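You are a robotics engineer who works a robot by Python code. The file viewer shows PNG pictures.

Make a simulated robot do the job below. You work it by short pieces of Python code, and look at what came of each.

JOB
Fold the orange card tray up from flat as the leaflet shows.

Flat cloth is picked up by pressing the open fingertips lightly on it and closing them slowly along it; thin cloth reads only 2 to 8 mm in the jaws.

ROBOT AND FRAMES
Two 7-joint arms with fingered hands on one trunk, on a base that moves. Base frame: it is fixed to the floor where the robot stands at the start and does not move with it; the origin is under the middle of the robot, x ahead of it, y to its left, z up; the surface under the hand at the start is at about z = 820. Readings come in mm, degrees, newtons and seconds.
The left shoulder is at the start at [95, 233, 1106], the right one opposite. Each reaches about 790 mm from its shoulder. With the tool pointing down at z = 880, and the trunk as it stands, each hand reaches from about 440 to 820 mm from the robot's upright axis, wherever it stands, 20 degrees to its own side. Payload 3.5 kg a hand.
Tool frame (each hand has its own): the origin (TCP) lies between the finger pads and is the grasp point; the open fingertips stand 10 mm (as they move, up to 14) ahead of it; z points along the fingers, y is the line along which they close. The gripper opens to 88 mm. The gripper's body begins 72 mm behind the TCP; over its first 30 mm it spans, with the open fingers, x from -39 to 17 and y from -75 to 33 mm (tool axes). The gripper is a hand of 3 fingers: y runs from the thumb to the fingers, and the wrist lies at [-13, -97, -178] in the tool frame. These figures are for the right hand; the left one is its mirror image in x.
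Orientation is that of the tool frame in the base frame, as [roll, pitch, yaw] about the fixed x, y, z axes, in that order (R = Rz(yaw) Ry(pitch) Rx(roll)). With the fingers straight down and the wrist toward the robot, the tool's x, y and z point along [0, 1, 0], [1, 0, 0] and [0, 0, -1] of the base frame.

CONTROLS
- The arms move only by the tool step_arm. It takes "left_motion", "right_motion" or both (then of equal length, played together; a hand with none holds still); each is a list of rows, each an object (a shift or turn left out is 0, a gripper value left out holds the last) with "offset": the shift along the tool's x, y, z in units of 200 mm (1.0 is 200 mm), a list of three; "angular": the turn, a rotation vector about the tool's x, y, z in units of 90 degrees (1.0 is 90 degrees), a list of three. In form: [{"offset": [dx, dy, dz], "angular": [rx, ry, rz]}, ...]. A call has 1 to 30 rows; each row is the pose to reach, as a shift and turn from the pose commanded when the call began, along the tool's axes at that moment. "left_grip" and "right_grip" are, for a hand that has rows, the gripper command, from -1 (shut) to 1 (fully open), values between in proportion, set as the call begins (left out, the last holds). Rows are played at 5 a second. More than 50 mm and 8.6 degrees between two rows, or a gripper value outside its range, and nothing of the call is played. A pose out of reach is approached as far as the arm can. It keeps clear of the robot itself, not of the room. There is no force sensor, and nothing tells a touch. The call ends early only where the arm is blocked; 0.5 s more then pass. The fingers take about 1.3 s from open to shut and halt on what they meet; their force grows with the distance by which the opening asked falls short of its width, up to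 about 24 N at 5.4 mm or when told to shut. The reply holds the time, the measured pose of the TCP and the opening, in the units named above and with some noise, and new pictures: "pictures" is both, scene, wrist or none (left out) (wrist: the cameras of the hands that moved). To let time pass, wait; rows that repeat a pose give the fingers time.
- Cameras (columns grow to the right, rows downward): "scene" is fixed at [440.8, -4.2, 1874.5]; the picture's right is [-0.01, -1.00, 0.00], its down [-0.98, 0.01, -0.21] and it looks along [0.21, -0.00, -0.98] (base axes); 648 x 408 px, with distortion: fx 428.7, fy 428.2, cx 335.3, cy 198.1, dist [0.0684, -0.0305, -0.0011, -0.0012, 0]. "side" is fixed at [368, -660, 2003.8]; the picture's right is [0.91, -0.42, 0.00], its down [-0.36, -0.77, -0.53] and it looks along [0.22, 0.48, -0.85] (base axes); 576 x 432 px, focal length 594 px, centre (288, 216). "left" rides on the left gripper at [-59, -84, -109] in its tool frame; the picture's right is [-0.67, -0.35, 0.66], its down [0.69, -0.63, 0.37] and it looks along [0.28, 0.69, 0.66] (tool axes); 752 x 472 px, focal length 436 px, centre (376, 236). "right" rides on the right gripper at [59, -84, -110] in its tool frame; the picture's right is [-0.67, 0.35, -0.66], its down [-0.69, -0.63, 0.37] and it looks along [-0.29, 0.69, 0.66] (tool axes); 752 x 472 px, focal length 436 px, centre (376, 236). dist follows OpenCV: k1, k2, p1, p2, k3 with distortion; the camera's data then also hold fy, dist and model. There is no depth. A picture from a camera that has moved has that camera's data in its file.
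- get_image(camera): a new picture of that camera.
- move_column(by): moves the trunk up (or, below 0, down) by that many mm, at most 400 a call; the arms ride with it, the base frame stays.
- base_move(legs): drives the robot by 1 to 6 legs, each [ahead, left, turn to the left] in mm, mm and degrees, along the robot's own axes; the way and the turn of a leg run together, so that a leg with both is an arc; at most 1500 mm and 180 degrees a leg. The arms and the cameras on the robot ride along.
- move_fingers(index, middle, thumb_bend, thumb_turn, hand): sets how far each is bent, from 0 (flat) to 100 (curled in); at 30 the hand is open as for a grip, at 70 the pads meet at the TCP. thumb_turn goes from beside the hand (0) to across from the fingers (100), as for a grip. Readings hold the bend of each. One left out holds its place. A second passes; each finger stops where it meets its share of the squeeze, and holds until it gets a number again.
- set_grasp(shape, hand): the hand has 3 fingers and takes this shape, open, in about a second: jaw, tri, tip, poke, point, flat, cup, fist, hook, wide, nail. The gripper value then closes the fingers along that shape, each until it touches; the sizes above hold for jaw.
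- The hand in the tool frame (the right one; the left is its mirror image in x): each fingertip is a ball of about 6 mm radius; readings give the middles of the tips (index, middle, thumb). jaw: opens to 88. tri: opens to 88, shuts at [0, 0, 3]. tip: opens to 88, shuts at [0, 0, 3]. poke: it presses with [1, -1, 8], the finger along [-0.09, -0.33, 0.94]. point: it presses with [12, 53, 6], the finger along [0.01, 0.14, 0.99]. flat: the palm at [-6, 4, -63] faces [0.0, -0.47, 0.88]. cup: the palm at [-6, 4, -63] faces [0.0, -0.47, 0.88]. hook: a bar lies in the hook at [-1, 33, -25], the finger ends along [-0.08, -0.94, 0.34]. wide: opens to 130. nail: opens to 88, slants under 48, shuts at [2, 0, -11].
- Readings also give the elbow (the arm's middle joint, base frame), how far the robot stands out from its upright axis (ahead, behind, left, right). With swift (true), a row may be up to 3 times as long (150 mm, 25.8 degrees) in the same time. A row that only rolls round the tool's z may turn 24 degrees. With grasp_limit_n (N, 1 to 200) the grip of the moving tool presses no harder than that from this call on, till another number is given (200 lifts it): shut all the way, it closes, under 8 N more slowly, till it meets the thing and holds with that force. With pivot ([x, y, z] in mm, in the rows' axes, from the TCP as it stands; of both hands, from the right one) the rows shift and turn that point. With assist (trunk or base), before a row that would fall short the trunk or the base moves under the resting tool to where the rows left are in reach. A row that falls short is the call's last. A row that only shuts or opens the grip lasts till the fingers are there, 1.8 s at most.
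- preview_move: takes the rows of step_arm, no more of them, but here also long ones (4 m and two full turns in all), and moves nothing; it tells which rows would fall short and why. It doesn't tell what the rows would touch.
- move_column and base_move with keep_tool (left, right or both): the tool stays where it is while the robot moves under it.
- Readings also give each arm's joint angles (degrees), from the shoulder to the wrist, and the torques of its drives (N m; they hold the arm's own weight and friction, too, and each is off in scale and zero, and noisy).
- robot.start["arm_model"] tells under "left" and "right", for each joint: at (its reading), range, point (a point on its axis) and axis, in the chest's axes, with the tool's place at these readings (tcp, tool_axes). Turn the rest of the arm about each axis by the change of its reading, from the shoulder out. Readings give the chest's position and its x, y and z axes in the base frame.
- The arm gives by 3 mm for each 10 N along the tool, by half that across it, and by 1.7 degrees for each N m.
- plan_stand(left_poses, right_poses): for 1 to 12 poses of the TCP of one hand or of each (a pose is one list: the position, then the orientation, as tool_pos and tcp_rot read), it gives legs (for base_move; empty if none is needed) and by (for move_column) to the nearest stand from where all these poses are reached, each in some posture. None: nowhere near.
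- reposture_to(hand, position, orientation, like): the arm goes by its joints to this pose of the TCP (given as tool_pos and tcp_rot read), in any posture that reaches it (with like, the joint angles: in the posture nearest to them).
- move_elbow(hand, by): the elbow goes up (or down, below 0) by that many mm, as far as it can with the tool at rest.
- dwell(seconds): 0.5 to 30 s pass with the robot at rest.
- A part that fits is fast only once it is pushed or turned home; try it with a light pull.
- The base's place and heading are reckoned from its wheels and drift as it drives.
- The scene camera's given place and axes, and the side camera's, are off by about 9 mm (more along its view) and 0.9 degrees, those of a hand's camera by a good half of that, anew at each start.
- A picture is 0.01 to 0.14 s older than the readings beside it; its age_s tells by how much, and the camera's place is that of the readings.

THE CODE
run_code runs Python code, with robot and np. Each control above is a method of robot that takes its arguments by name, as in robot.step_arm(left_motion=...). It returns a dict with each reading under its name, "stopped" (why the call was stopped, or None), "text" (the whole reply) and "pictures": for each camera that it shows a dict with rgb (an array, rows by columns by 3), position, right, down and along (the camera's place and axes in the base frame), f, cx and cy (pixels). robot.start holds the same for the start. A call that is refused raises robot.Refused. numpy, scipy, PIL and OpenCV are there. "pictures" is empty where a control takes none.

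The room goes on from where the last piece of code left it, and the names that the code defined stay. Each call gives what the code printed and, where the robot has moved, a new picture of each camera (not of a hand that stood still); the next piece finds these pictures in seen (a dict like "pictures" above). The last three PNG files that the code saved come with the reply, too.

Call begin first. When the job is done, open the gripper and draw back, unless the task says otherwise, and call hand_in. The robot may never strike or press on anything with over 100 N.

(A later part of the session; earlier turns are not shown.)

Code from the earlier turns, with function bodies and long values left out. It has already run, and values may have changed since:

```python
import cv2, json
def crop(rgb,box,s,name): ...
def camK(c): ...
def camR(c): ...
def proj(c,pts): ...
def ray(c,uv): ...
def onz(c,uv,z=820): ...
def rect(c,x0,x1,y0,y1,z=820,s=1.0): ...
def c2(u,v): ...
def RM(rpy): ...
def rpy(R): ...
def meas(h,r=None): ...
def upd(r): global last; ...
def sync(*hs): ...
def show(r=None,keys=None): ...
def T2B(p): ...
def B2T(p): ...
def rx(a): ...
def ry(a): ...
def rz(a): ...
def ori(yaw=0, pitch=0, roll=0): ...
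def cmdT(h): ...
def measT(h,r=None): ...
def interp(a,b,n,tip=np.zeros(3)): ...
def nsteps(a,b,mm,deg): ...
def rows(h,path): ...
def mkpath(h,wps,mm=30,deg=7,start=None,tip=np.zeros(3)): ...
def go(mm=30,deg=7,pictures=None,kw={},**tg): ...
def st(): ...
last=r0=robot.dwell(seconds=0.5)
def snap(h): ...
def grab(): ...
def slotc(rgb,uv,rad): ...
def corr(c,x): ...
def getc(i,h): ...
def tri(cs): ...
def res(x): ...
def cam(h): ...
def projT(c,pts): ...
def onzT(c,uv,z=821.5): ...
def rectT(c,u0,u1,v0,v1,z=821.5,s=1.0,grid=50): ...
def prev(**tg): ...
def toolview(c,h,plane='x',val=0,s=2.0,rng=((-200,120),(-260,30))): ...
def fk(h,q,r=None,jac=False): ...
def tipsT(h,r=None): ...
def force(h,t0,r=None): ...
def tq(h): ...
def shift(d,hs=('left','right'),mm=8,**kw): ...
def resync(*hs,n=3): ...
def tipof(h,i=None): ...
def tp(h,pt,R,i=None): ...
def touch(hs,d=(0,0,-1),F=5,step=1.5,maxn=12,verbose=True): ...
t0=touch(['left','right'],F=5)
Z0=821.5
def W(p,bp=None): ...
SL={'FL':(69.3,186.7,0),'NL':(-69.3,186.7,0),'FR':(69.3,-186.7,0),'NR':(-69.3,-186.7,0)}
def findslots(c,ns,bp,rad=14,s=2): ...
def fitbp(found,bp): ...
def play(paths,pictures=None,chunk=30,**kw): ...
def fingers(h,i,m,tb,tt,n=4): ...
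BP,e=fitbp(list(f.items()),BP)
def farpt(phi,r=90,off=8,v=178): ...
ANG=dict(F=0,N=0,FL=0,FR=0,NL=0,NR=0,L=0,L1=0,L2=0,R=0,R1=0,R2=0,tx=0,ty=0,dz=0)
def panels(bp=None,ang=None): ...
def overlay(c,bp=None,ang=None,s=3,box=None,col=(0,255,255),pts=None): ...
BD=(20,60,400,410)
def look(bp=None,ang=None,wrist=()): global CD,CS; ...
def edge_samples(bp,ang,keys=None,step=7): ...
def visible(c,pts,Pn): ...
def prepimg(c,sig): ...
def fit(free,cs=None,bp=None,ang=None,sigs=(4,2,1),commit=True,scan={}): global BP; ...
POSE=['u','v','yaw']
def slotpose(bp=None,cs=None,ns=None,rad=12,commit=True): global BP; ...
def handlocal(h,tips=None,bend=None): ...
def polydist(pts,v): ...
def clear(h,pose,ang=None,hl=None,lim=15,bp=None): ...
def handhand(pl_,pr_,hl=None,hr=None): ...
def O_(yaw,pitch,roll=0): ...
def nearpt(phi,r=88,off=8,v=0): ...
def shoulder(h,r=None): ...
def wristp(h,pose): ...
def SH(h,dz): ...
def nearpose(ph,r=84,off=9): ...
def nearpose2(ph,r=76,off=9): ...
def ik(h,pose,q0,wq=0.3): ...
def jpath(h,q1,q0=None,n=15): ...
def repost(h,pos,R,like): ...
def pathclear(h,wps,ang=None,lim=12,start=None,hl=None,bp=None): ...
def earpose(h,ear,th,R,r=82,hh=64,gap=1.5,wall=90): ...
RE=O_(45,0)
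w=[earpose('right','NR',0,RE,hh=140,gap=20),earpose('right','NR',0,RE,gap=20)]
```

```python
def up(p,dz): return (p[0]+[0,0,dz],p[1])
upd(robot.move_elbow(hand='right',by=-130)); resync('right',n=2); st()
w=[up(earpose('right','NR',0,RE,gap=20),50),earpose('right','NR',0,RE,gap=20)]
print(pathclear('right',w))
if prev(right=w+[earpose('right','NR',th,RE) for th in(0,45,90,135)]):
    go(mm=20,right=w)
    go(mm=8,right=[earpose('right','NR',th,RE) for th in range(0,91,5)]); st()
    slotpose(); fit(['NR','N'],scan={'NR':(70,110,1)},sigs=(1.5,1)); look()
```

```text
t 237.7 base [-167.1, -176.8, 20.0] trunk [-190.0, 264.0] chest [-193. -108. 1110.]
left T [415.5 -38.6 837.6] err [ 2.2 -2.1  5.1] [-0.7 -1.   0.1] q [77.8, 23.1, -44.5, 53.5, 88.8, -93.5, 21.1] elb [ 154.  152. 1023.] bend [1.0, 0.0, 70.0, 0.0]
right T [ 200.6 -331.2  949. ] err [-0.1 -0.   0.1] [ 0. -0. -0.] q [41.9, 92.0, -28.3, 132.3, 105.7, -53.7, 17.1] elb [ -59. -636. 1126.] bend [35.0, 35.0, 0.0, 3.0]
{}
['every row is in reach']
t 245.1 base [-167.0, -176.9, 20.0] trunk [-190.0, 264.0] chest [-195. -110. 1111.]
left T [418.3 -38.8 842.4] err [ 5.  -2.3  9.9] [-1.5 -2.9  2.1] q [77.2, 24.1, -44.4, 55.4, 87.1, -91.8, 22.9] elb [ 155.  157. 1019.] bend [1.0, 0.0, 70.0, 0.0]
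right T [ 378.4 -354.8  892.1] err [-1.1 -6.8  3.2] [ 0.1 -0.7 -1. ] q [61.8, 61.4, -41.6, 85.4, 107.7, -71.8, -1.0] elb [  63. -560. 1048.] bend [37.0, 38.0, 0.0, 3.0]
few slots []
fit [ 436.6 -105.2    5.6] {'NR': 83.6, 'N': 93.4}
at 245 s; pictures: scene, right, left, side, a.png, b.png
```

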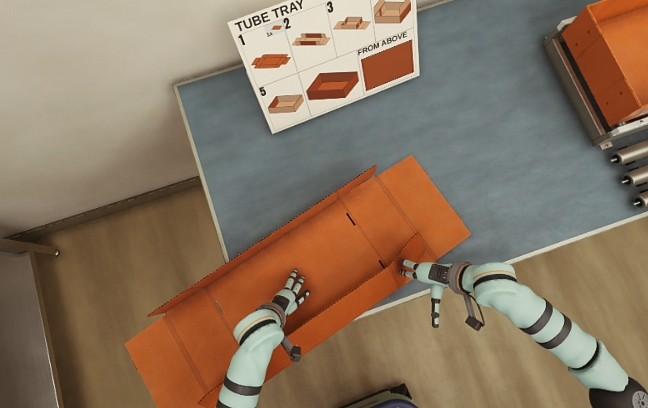

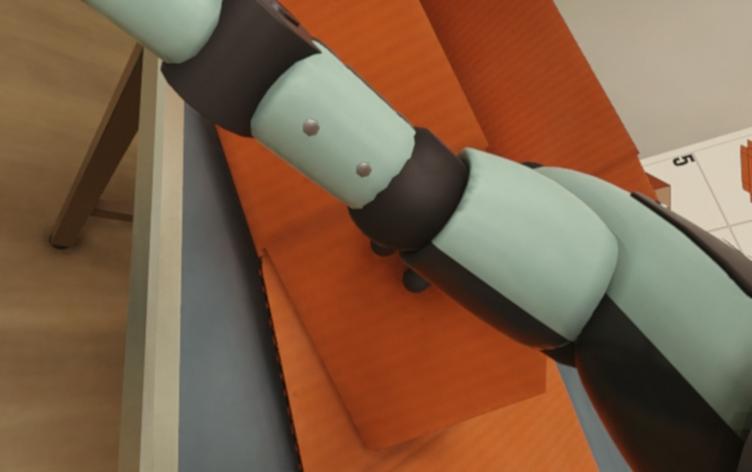

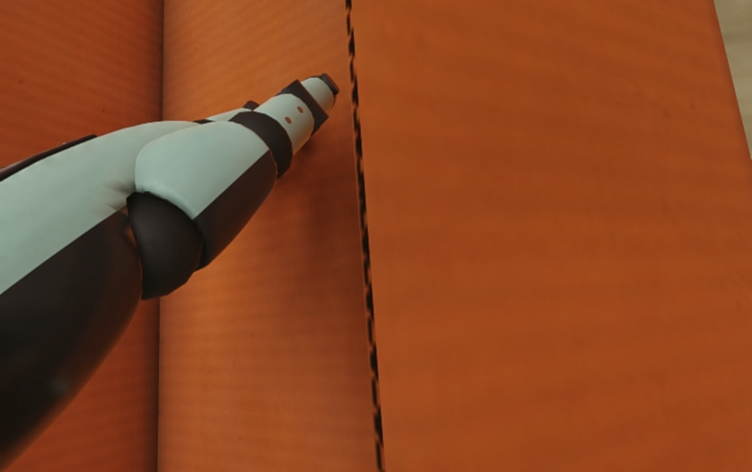

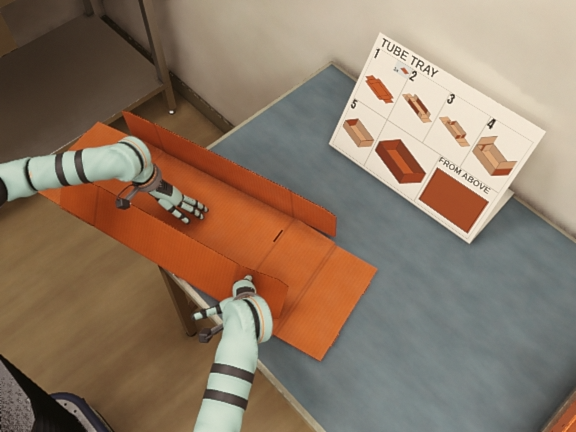

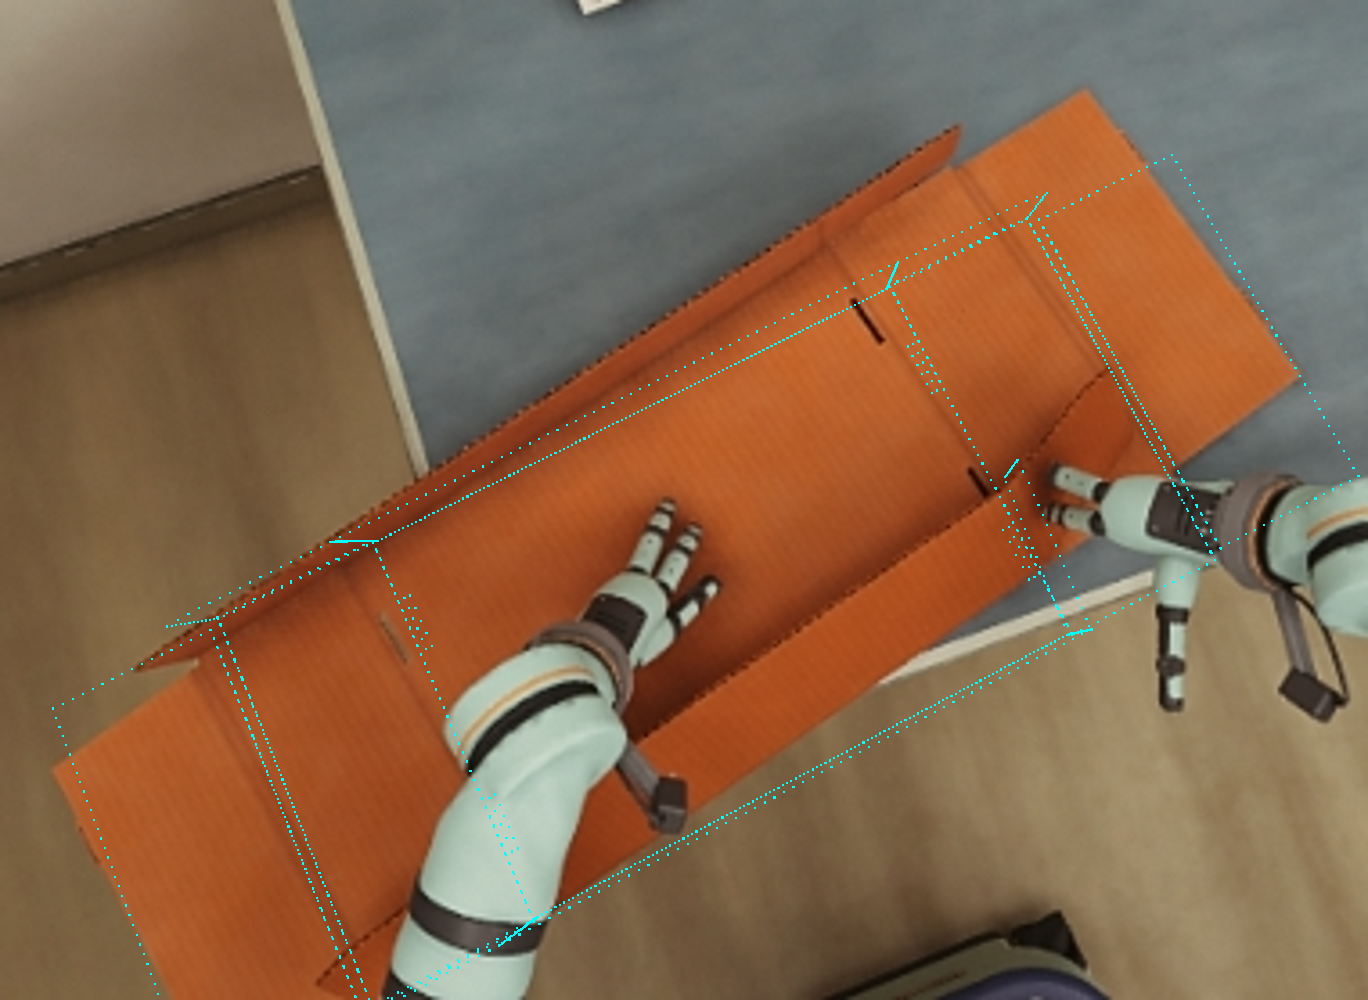

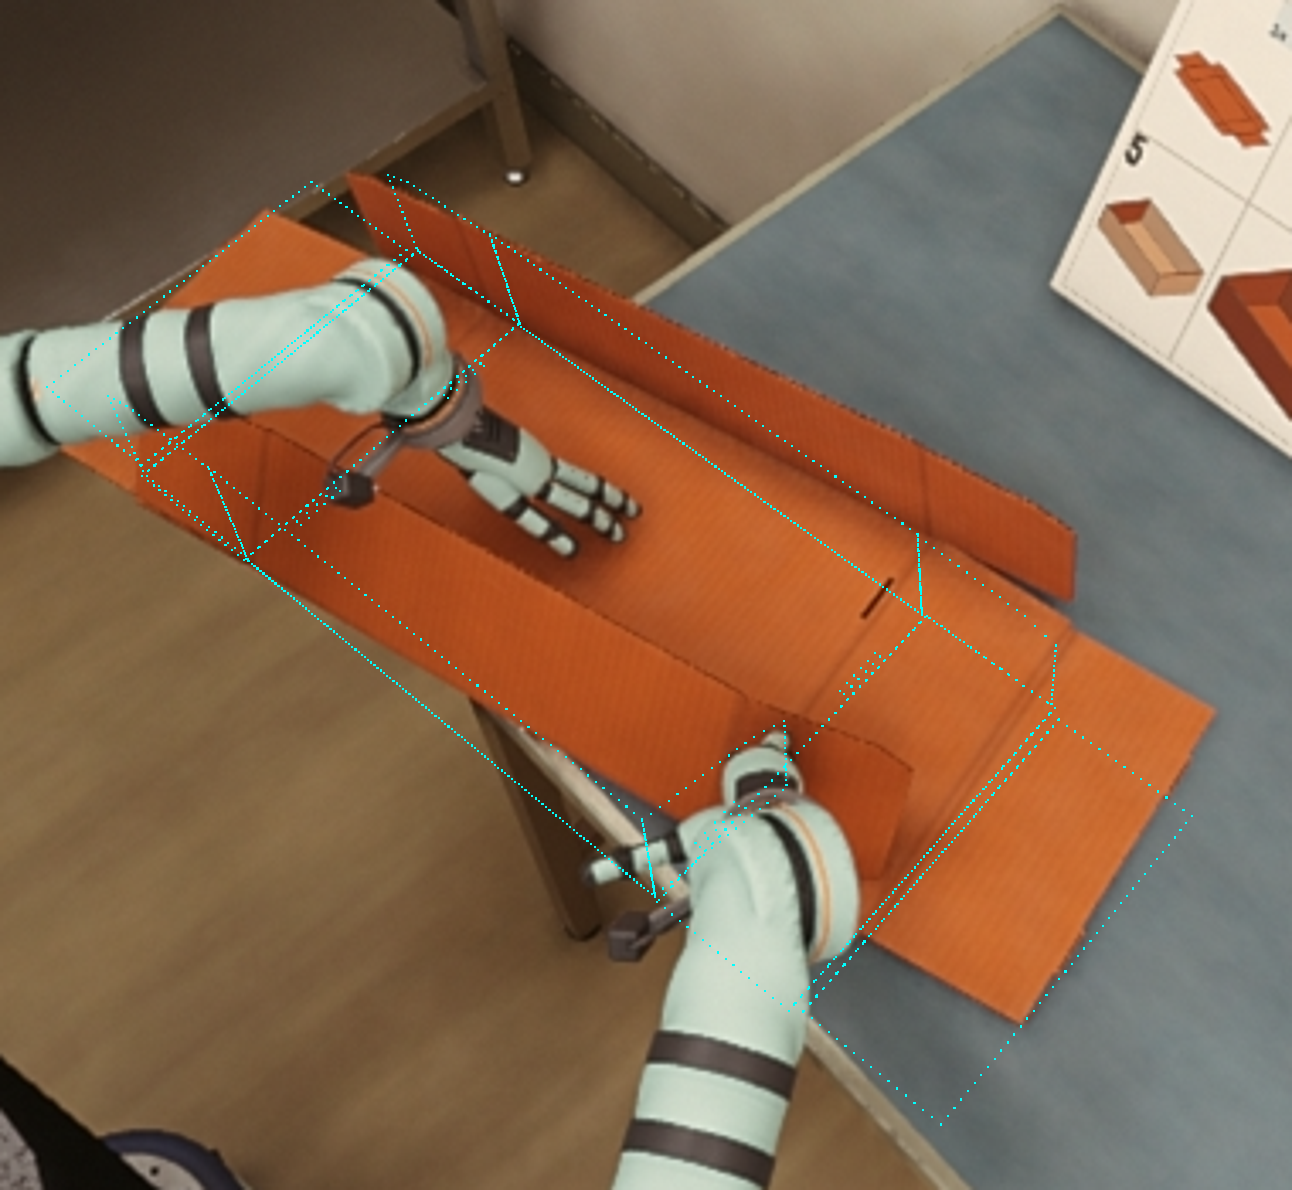

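```python
p0=cmdT('right')
go(mm=6,right=[(p0[0]+[-45,-25,0],p0[1]),(p0[0]+[-95,-35,5],p0[1])]); upd(robot.dwell(seconds=1)); st()
ANG.update(NR=0,N=90)
fit(POSE,bp=[445,-85,13]); slotpose(); fit(['N','F','NR'],scan={'N':(70,120,1),'NR':(-10,40,2)},sigs=(1.5,1)); look()
```

```text
t 250.2 base [-167.0, -176.8, 20.0] trunk [-190.0, 264.0] chest [-193. -110. 1111.]
left T [413.6 -40.2 838.7] err [ 0.3 -3.7  6.2] [-1.1 -1.3 -0.5] q [77.6, 23.2, -44.3, 54.0, 88.9, -93.2, 20.5] elb [ 156.  149. 1023.] bend [1.0, 1.0, 70.0, 0.0]
right T [ 281.2 -385.7  894.9] err [-3.3 -2.8  1. ] [-0.2 -0.1 -0.2] q [47.3, 78.7, -35.6, 108.4, 110.1, -64.7, 2.1] elb [ -15. -618. 1074.] bend [35.0, 35.0, 0.0, 3.0]
fit [451.5 -99.2  14.1] {}
slots ['FR', 'NR'] [450.9 -96.5  14.1] [ 1.   0.2 -1.  -0.2]
fit [450.9 -96.5  14.1] {'N': 72.6, 'F': 91.6, 'NR': -0.5}
at 250 s; pictures: scene, right, left, side, a.png, b.png
```

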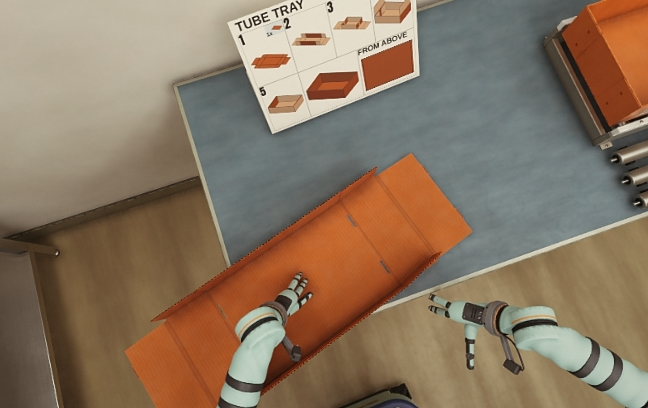

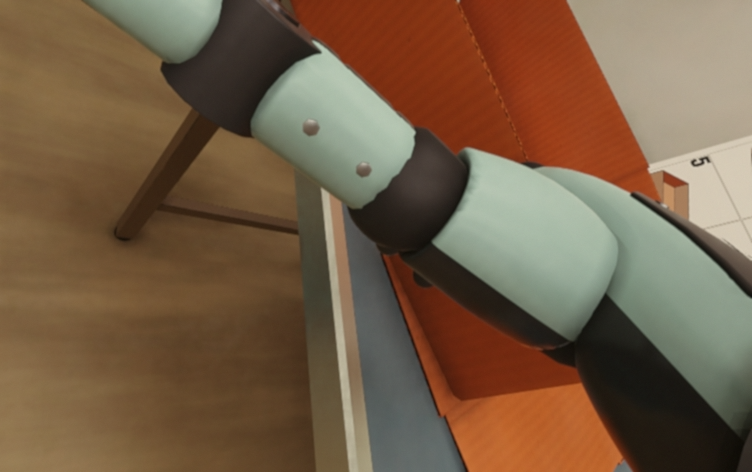

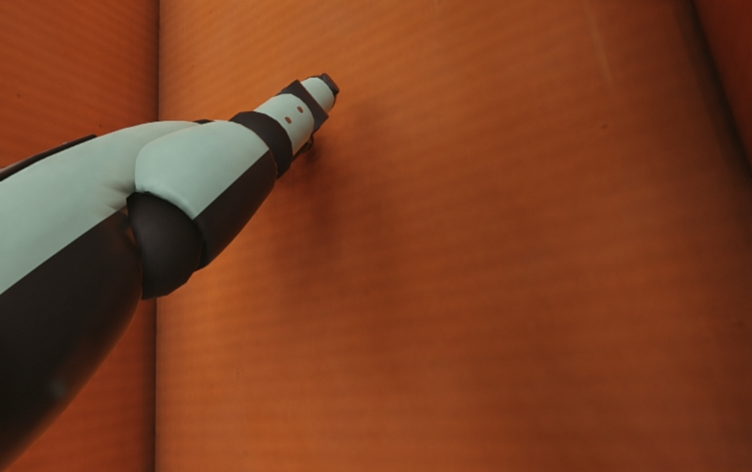

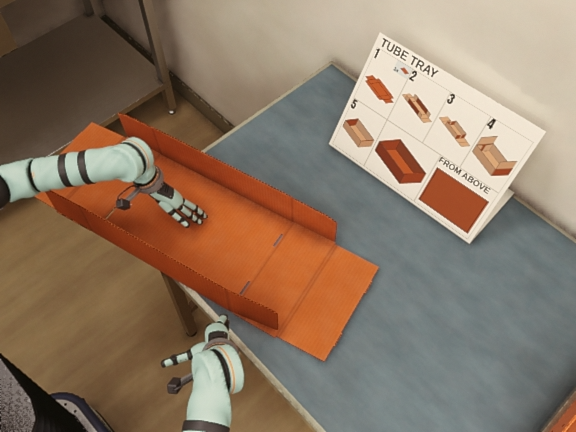

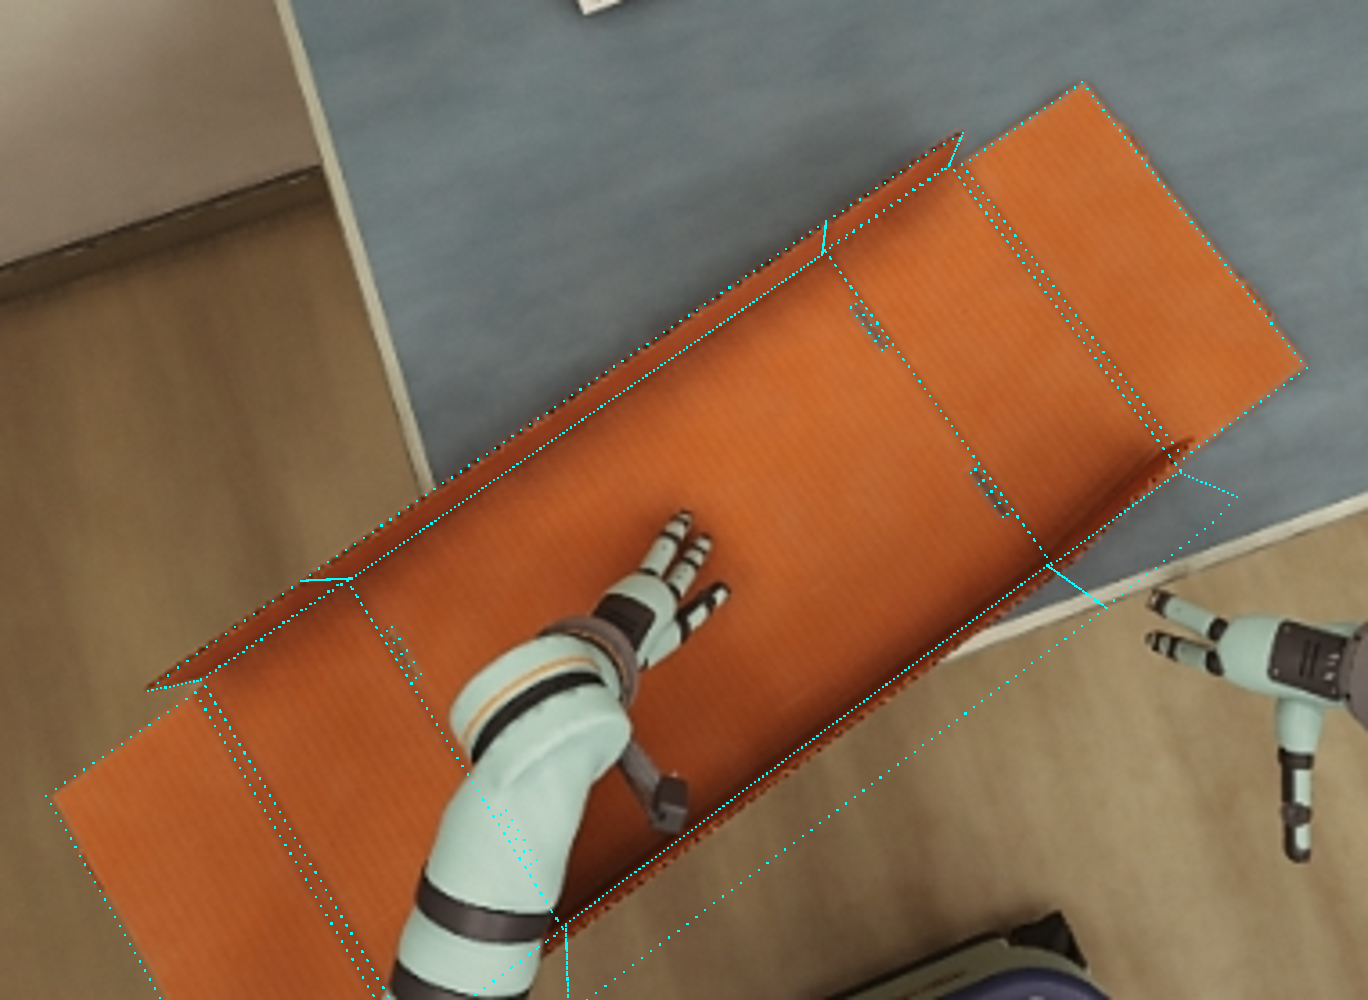

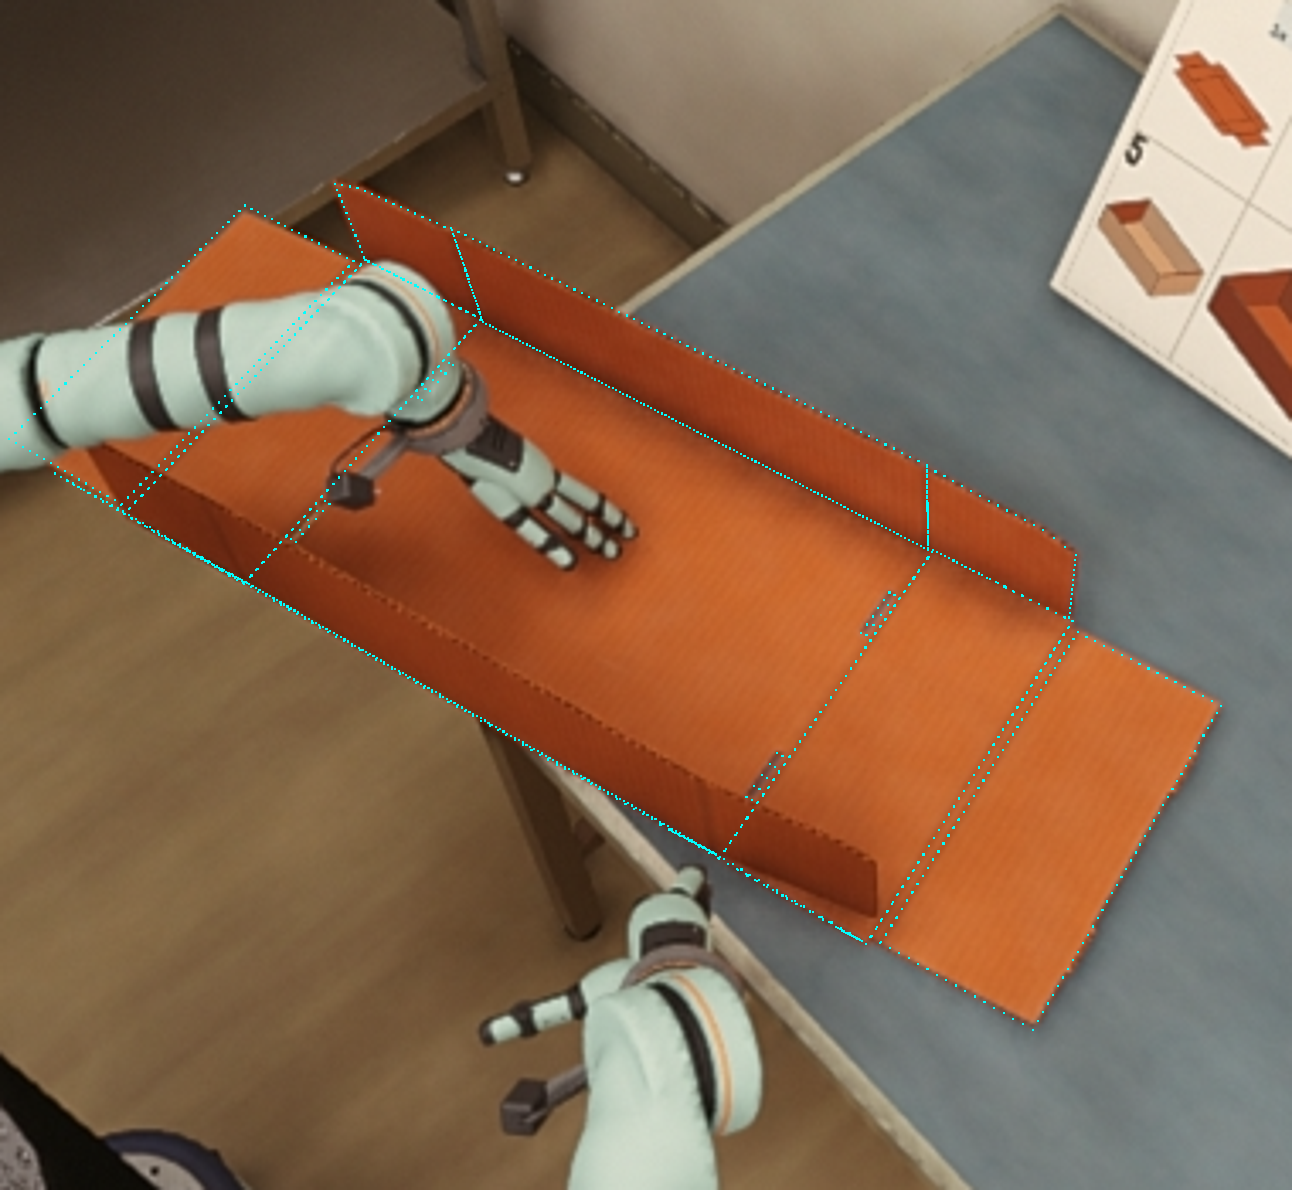

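```python
fit(['N','NR'],ang=dict(N=91,NR=10),sigs=(1,))
upd(robot.set_grasp(shape='flat',hand='right')); upd(robot.dwell(seconds=1))
shift([0,0,30],['left'],mm=6); resync(n=2); slotpose(); st()
def earpose(h,ear,th,R,r=93,hh=17,gap=0):
    s=1 if ear[0]=='F' else -1; t=1 if ear[1]=='L' else -1; q=np.radians(th)
    e=np.array([0,t,0.]); nn=np.array([-s,0,0.]); g=e*np.cos(q)+nn*np.sin(q); no=e*np.sin(q)-nn*np.cos(q)
    o=np.array([s*129.5,t*190,0]); return tp(h,W(o+r*g+no*(9+gap)+[0,0,hh]),R,1)
def nr(th,**k): return earpose('right','NR',th,O_(np.interp(th,[0,135],[30,90]),0),**k)
RL=O_(-55,-15); hold=tp('left',W([5,-95,6]),RL,1)
print(clear('left',hold,dict(NR=135),lim=25),np.linalg.norm(wristp('left',hold)-shoulder('left')))
for th in(10,45,90,115,135):
    p=nr(th); print(th,clear('right',p,dict(NR=th)),handhand(hold,p),round(np.linalg.norm(wristp('right',p)-shoulder('right'))))
w=[up(nr(10,gap=25),50),nr(10,gap=25)]
print(pathclear('right',w),pathclear('left',[up(hold,25),hold]))
prev(right=w+[nr(th) for th in(10,45,90,135)],left=[up(hold,25)]+[hold]*5)
```

```text
fit [450.9 -96.5  14.1] {'N': 91.0, 'NR': 7.7}
slots ['NR', 'NL', 'FR'] [452.6 -90.   14. ] [-1.3 -0.6  0.   0.2  1.2  0.4]
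t 254.4 base [-167.0, -176.9, 20.0] trunk [-190.0, 264.0] chest [-190. -109. 1111.]
left T [415.6 -39.1 864.4] err [-0.  -0.  -0.1] [-0. -0.  0.] q [80.2, 23.8, -43.9, 54.3, 92.1, -98.7, 24.2] elb [ 161.  152. 1038.] bend [2.0, 0.0, 70.0, 0.0]
right T [ 283.  -385.2  893.8] err [ 0.  0. -0.] [-0.  0.  0.] q [47.1, 79.0, -35.5, 108.7, 110.1, -64.5, 2.1] elb [ -16. -621. 1074.] bend [0.0, 1.0, 70.0, 0.0]
{'fing:floor': 0, 'cam:N': 24, 'thumb:NR': 13, 'fing:table': 2} 578.6116272822363
10 {'fing:NR': 3, 'fing:R': 11, 'fing:table': 14} (189, 'thumb', 'fing') 492
45 {'fing:NR': 3, 'fing:R': 11, 'fing:table': 14} (156, 'thumb', 'fing') 569
90 {'fing:floor': 12, 'fing:NR': 3, 'fing:R': 11, 'fing:table': 14} (92, 'fing', 'fing') 630
115 {'fing:floor': 11, 'thumb:NR': 12, 'fing:NR': -1, 'fing:table': 14} (55, 'fing', 'fing') 643
135 {'fing:floor': 11, 'thumb:NR': 1, 'fing:NR': -5, 'prox:NR': 11, 'fing:table': 14} (33, 'thumb', 'fing') 645
{} {'fing:floor': 0, 'fing:table': 2}
['right hand would fall short: row 5, 6 (row 5: the arm is stretched; short by 25.0 mm and 7.0 degrees; the last pose is in reach with the trunk moved by -150.0 mm; with assist the robot looks for a place from which the rows are in reach)']
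at 254 s; pictures: scene, right, left, side
```

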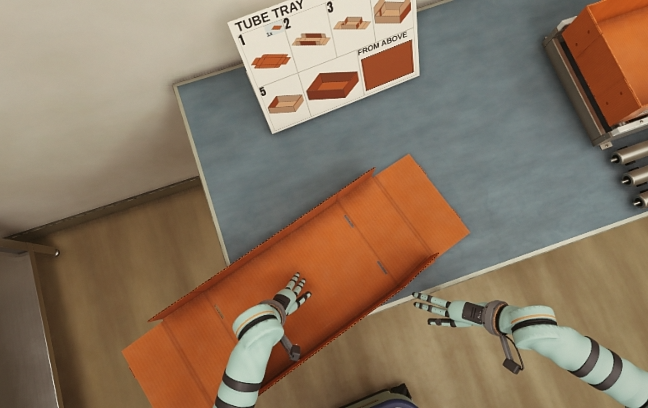

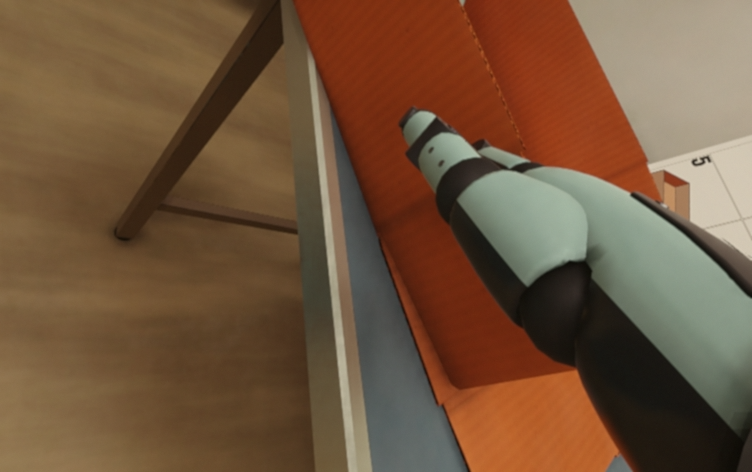

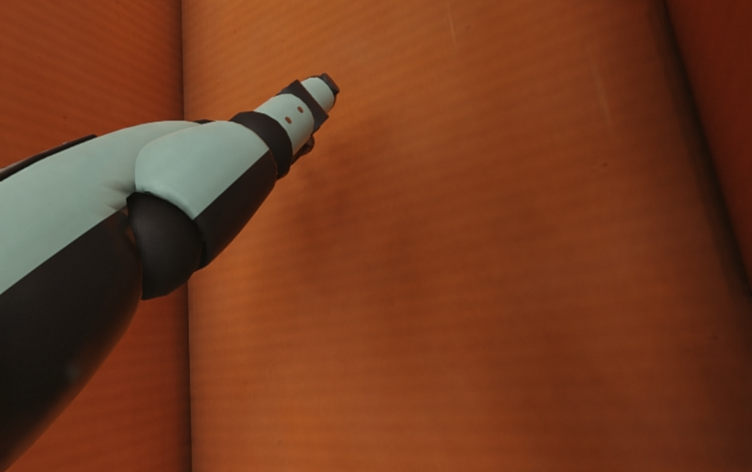

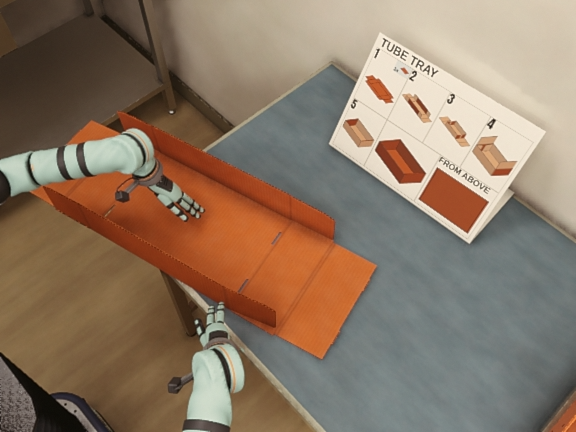

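```python
def baseT():
    x,y,hd=last['robot x, y, heading']; p=B2T([x,y,0]); return np.array([p[0],p[1],hd-20.5])
def baseto(u,v,hd=None,**kw):
    b=baseT(); d=rz(-b[2])@np.array([u-b[0],v-b[1],0]); legs=[[float(d[0]),float(d[1]),0]]
    if hd is not None and abs(hd-b[2])>0.7: legs.append([0,0,float(hd-b[2])])
    upd(robot.base_move(legs=legs,**kw)); print('base',last['stopped'],baseT().round(1))
w=[up(cmdT('left'),70),(np.array([380,0,990.]),ori(-35,-10))]; wr=[(np.array([270,-400,940.]),cmdT('right')[1]),(np.array([310,-390,990.]),ori(45,-5))]
print(pathclear('left',w),pathclear('right',wr))
if prev(left=w,right=wr):
    go(left=w,right=wr); baseto(-125,-230,0); resync(n=2); st(); slotpose()
    for h in('left','right'): print(h,{k:(v-W(SL[k])[:2]).round(1) for k,v in findslots(cam(h),SL,BP,14).items()})
    RL=O_(-55,-15); hold=tp('left',W([12,-90,6]),RL,1)
    def nr(th,**k): return earpose('right','NR',th,O_(np.interp(th,[0,135],[35,100]),0),**k)
    for th in(10,45,90,115,135):
        p=nr(th); print(th,clear('right',p,dict(NR=th)),handhand(hold,p),round(np.linalg.norm(wristp('right',p)-shoulder('right'))))
    w=[up(nr(10,gap=25),110),nr(10,gap=25)]
    print(pathclear('right',w),pathclear('left',[up(hold,125),hold]))
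    prev(right=w+[nr(th) for th in(10,45,90,135)],left=[up(hold,125)]+[hold]*5)
```

```text
{} {}
['every row is in reach']
base None [-128.  -228.7   -0.4]
t 259.6 base [-40.0, -258.9, 20.1] trunk [-190.0, 265.0] chest [ -96. -229. 1111.]
left T [ 471.6 -118.9  988.2] err [-0.1  0.1  0. ] [-0. -0. -0.] q [79.3, 42.2, -38.4, 85.4, 101.7, -107.6, 49.6] elb [ 239.  121. 1069.] bend [2.0, 0.0, 70.0, 0.0]
right T [ 403.8 -511.9  992.4] err [-0.   0.   0.1] [ 0. -0.  0.] q [66.4, 79.1, -39.3, 101.9, 120.6, -83.7, 16.6] elb [ 109. -725. 1121.] bend [0.0, 1.0, 70.0, 0.0]
slots ['FR', 'NR', 'NL', 'FR'] [451.3 -90.2  14.1] [ 0.2  0.4 -1.7 -0.4  0.3 -0.3  0.2  0.4]
left {}
right {}
10 {'fing:NR': 3, 'fing:R': 11, 'fing:table': 14} (198, 'thumb', 'fing') 385
45 {'fing:NR': 3, 'fing:R': 11, 'fing:table': 14} (165, 'thumb', 'fing') 471
90 {'fing:floor': 12, 'fing:NR': 3, 'fing:R': 11, 'fing:table': 14} (98, 'fing', 'fing') 549
115 {'fing:floor': 11, 'fing:NR': 2, 'fing:table': 14} (62, 'thumb', 'fing') 573
135 {'fing:floor': 11, 'thumb:NR': 11, 'fing:NR': -2, 'fing:table': 14} (39, 'thumb', 'fing') 582
{} {'fing:floor': 0, 'fing:table': 2}
['every row is in reach']
at 260 s; pictures: scene, right, left, side
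```

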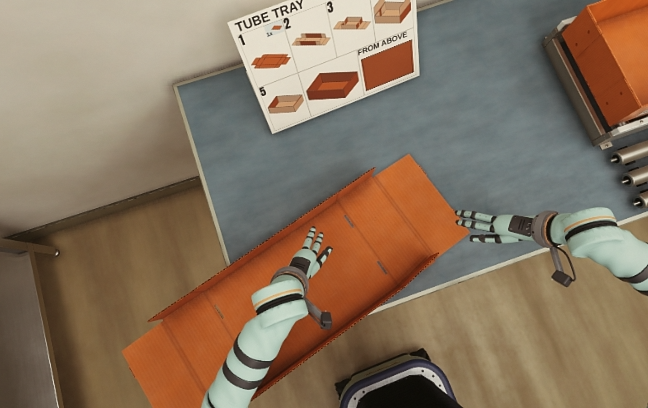

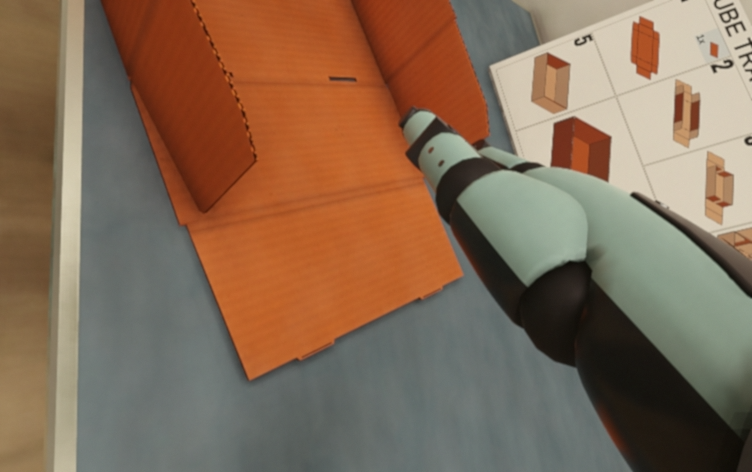

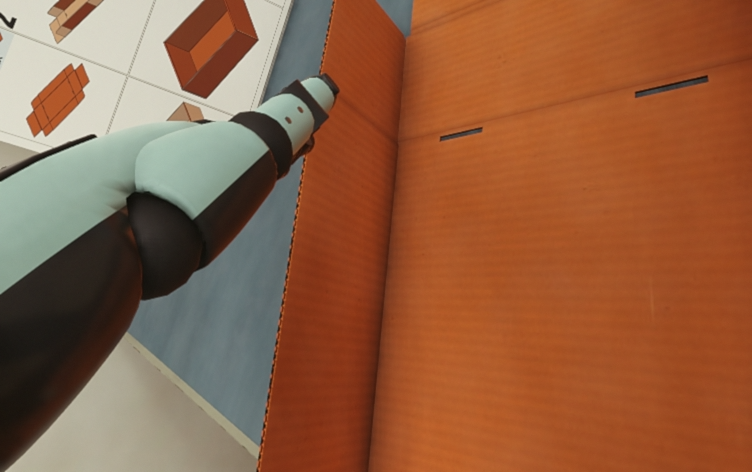

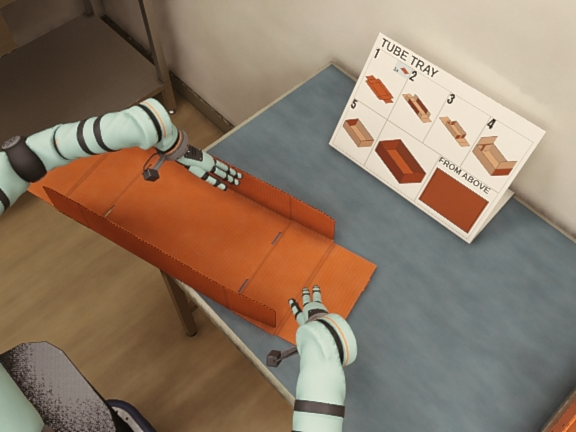

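```python
def findslots(c,ns,bp,rad=14,s=2):
    out={}
    for n in ns:
        a=SL[n][0]+25+rad-np.arange((50+2*rad)*s)/s; b=SL[n][1]+8+rad-np.arange((16+2*rad)*s)/s
        Bb,Aa=np.meshgrid(b,a); pts=W(np.stack([Aa.ravel(),Bb.ravel(),0*Aa.ravel()],1),bp)
        if ((T2B(pts)-c['position'])@np.array(c['along'])).min()<10: continue
        uv=projT(c,pts).astype(np.float32)
        im=cv2.remap(c['rgb'],uv[:,0].reshape(Aa.shape),uv[:,1].reshape(Aa.shape),cv2.INTER_CUBIC).astype(np.float32)
        m=(im[...,0]-im[...,2])/(im[...,0]+im[...,2]+20)
        t=np.ones((50*s,16*s),np.float32); t[7*s:43*s,6*s:10*s]=0; t=cv2.GaussianBlur(t,(0,0),2)
        sc=cv2.matchTemplate(m,t,cv2.TM_CCOEFF_NORMED); y,x=np.unravel_index(sc.argmax(),sc.shape)
        if sc.max()>0.62 and 0<y<sc.shape[0]-1 and 0<x<sc.shape[1]-1: out[n]=W([SL[n][0]+rad-(y-0.5)/s,SL[n][1]+rad-(x-0.5)/s,0],bp)[:2]
    return out
def wristcheck():
    for h in('left','right'): print(h,{k:(v-W(SL[k])[:2]).round(1) for k,v in findslots(cam(h),SL,BP,14).items()})
slotpose(); wristcheck()
hold=tp('left',W([12,-90,6]),RL,1)
w=[up(nr(10,gap=25),110),up(nr(10,gap=25),10)]
go(left=[up(hold,125),up(hold,10)],right=w); resync(n=2)
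go(left=up(hold,4),right=nr(10,gap=20))
t0.update(touch(['left'],F=9,verbose=False)); print(force('left',t0['left']).round(1))
t0['right']=tq('right')
go(mm=5,right=[nr(th) for th in range(5,46,5)]); st(); print(tipsT('right'))
slotpose(); fit(['NR'],scan={'NR':(20,60,1)},sigs=(1.5,1)); look(wrist=('left','right'))
```

```text
slots ['FL', 'FR', 'NR', 'NL', 'FR', 'NR'] [451.7 -90.3  14. ] [-0.5  0.3  0.3 -0.  -1.6 -0.7  1.7 -0.4  0.6  0.6 -0.3  0.2]
left {'FR': array([ 2. , -0.8]), 'NR': array([ 0.4, -0.7])}
right {'FR': array([-0.1,  1.3])}
[ 4.8 -5.1  6. ]
t 276.5 base [-40.0, -258.9, 20.1] trunk [-190.0, 265.0] chest [-100. -230. 1112.]
left T [ 416.4 -124.8  829.6] err [ 3.2 -1.6  4.5] [-1.  -1.8 -0.4] q [59.9, 39.5, -42.4, 95.2, 85.3, -95.6, 42.0] elb [197. 137. 974.] bend [0.0, 0.0, 70.0, 0.0]
right T [ 407.9 -442.1  825.2] err [-1.9  0.1  2.6] [ 0.1 -0.   0.1] q [53.5, 59.5, -43.0, 91.7, 113.8, -71.5, -20.8] elb [ 137. -686. 1011.] bend [0.0, 0.0, 70.0, 0.0]
[[ 425.48586714 -362.11618213  845.24203942]
 [ 446.21309135 -361.28210313  842.85530757]
 [ 391.70200854 -385.5441516   865.38406375]]
slots ['FL', 'FR', 'NR', 'FR'] [452.2 -90.   13.9] [ 0.   0.3  0.  -0.2 -2.  -0.5  0.9  0.5]
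fit [452.2 -90.   13.9] {'NR': 43.2}
at 277 s; pictures: scene, right, left, side, a.png, b.png, c.png
```

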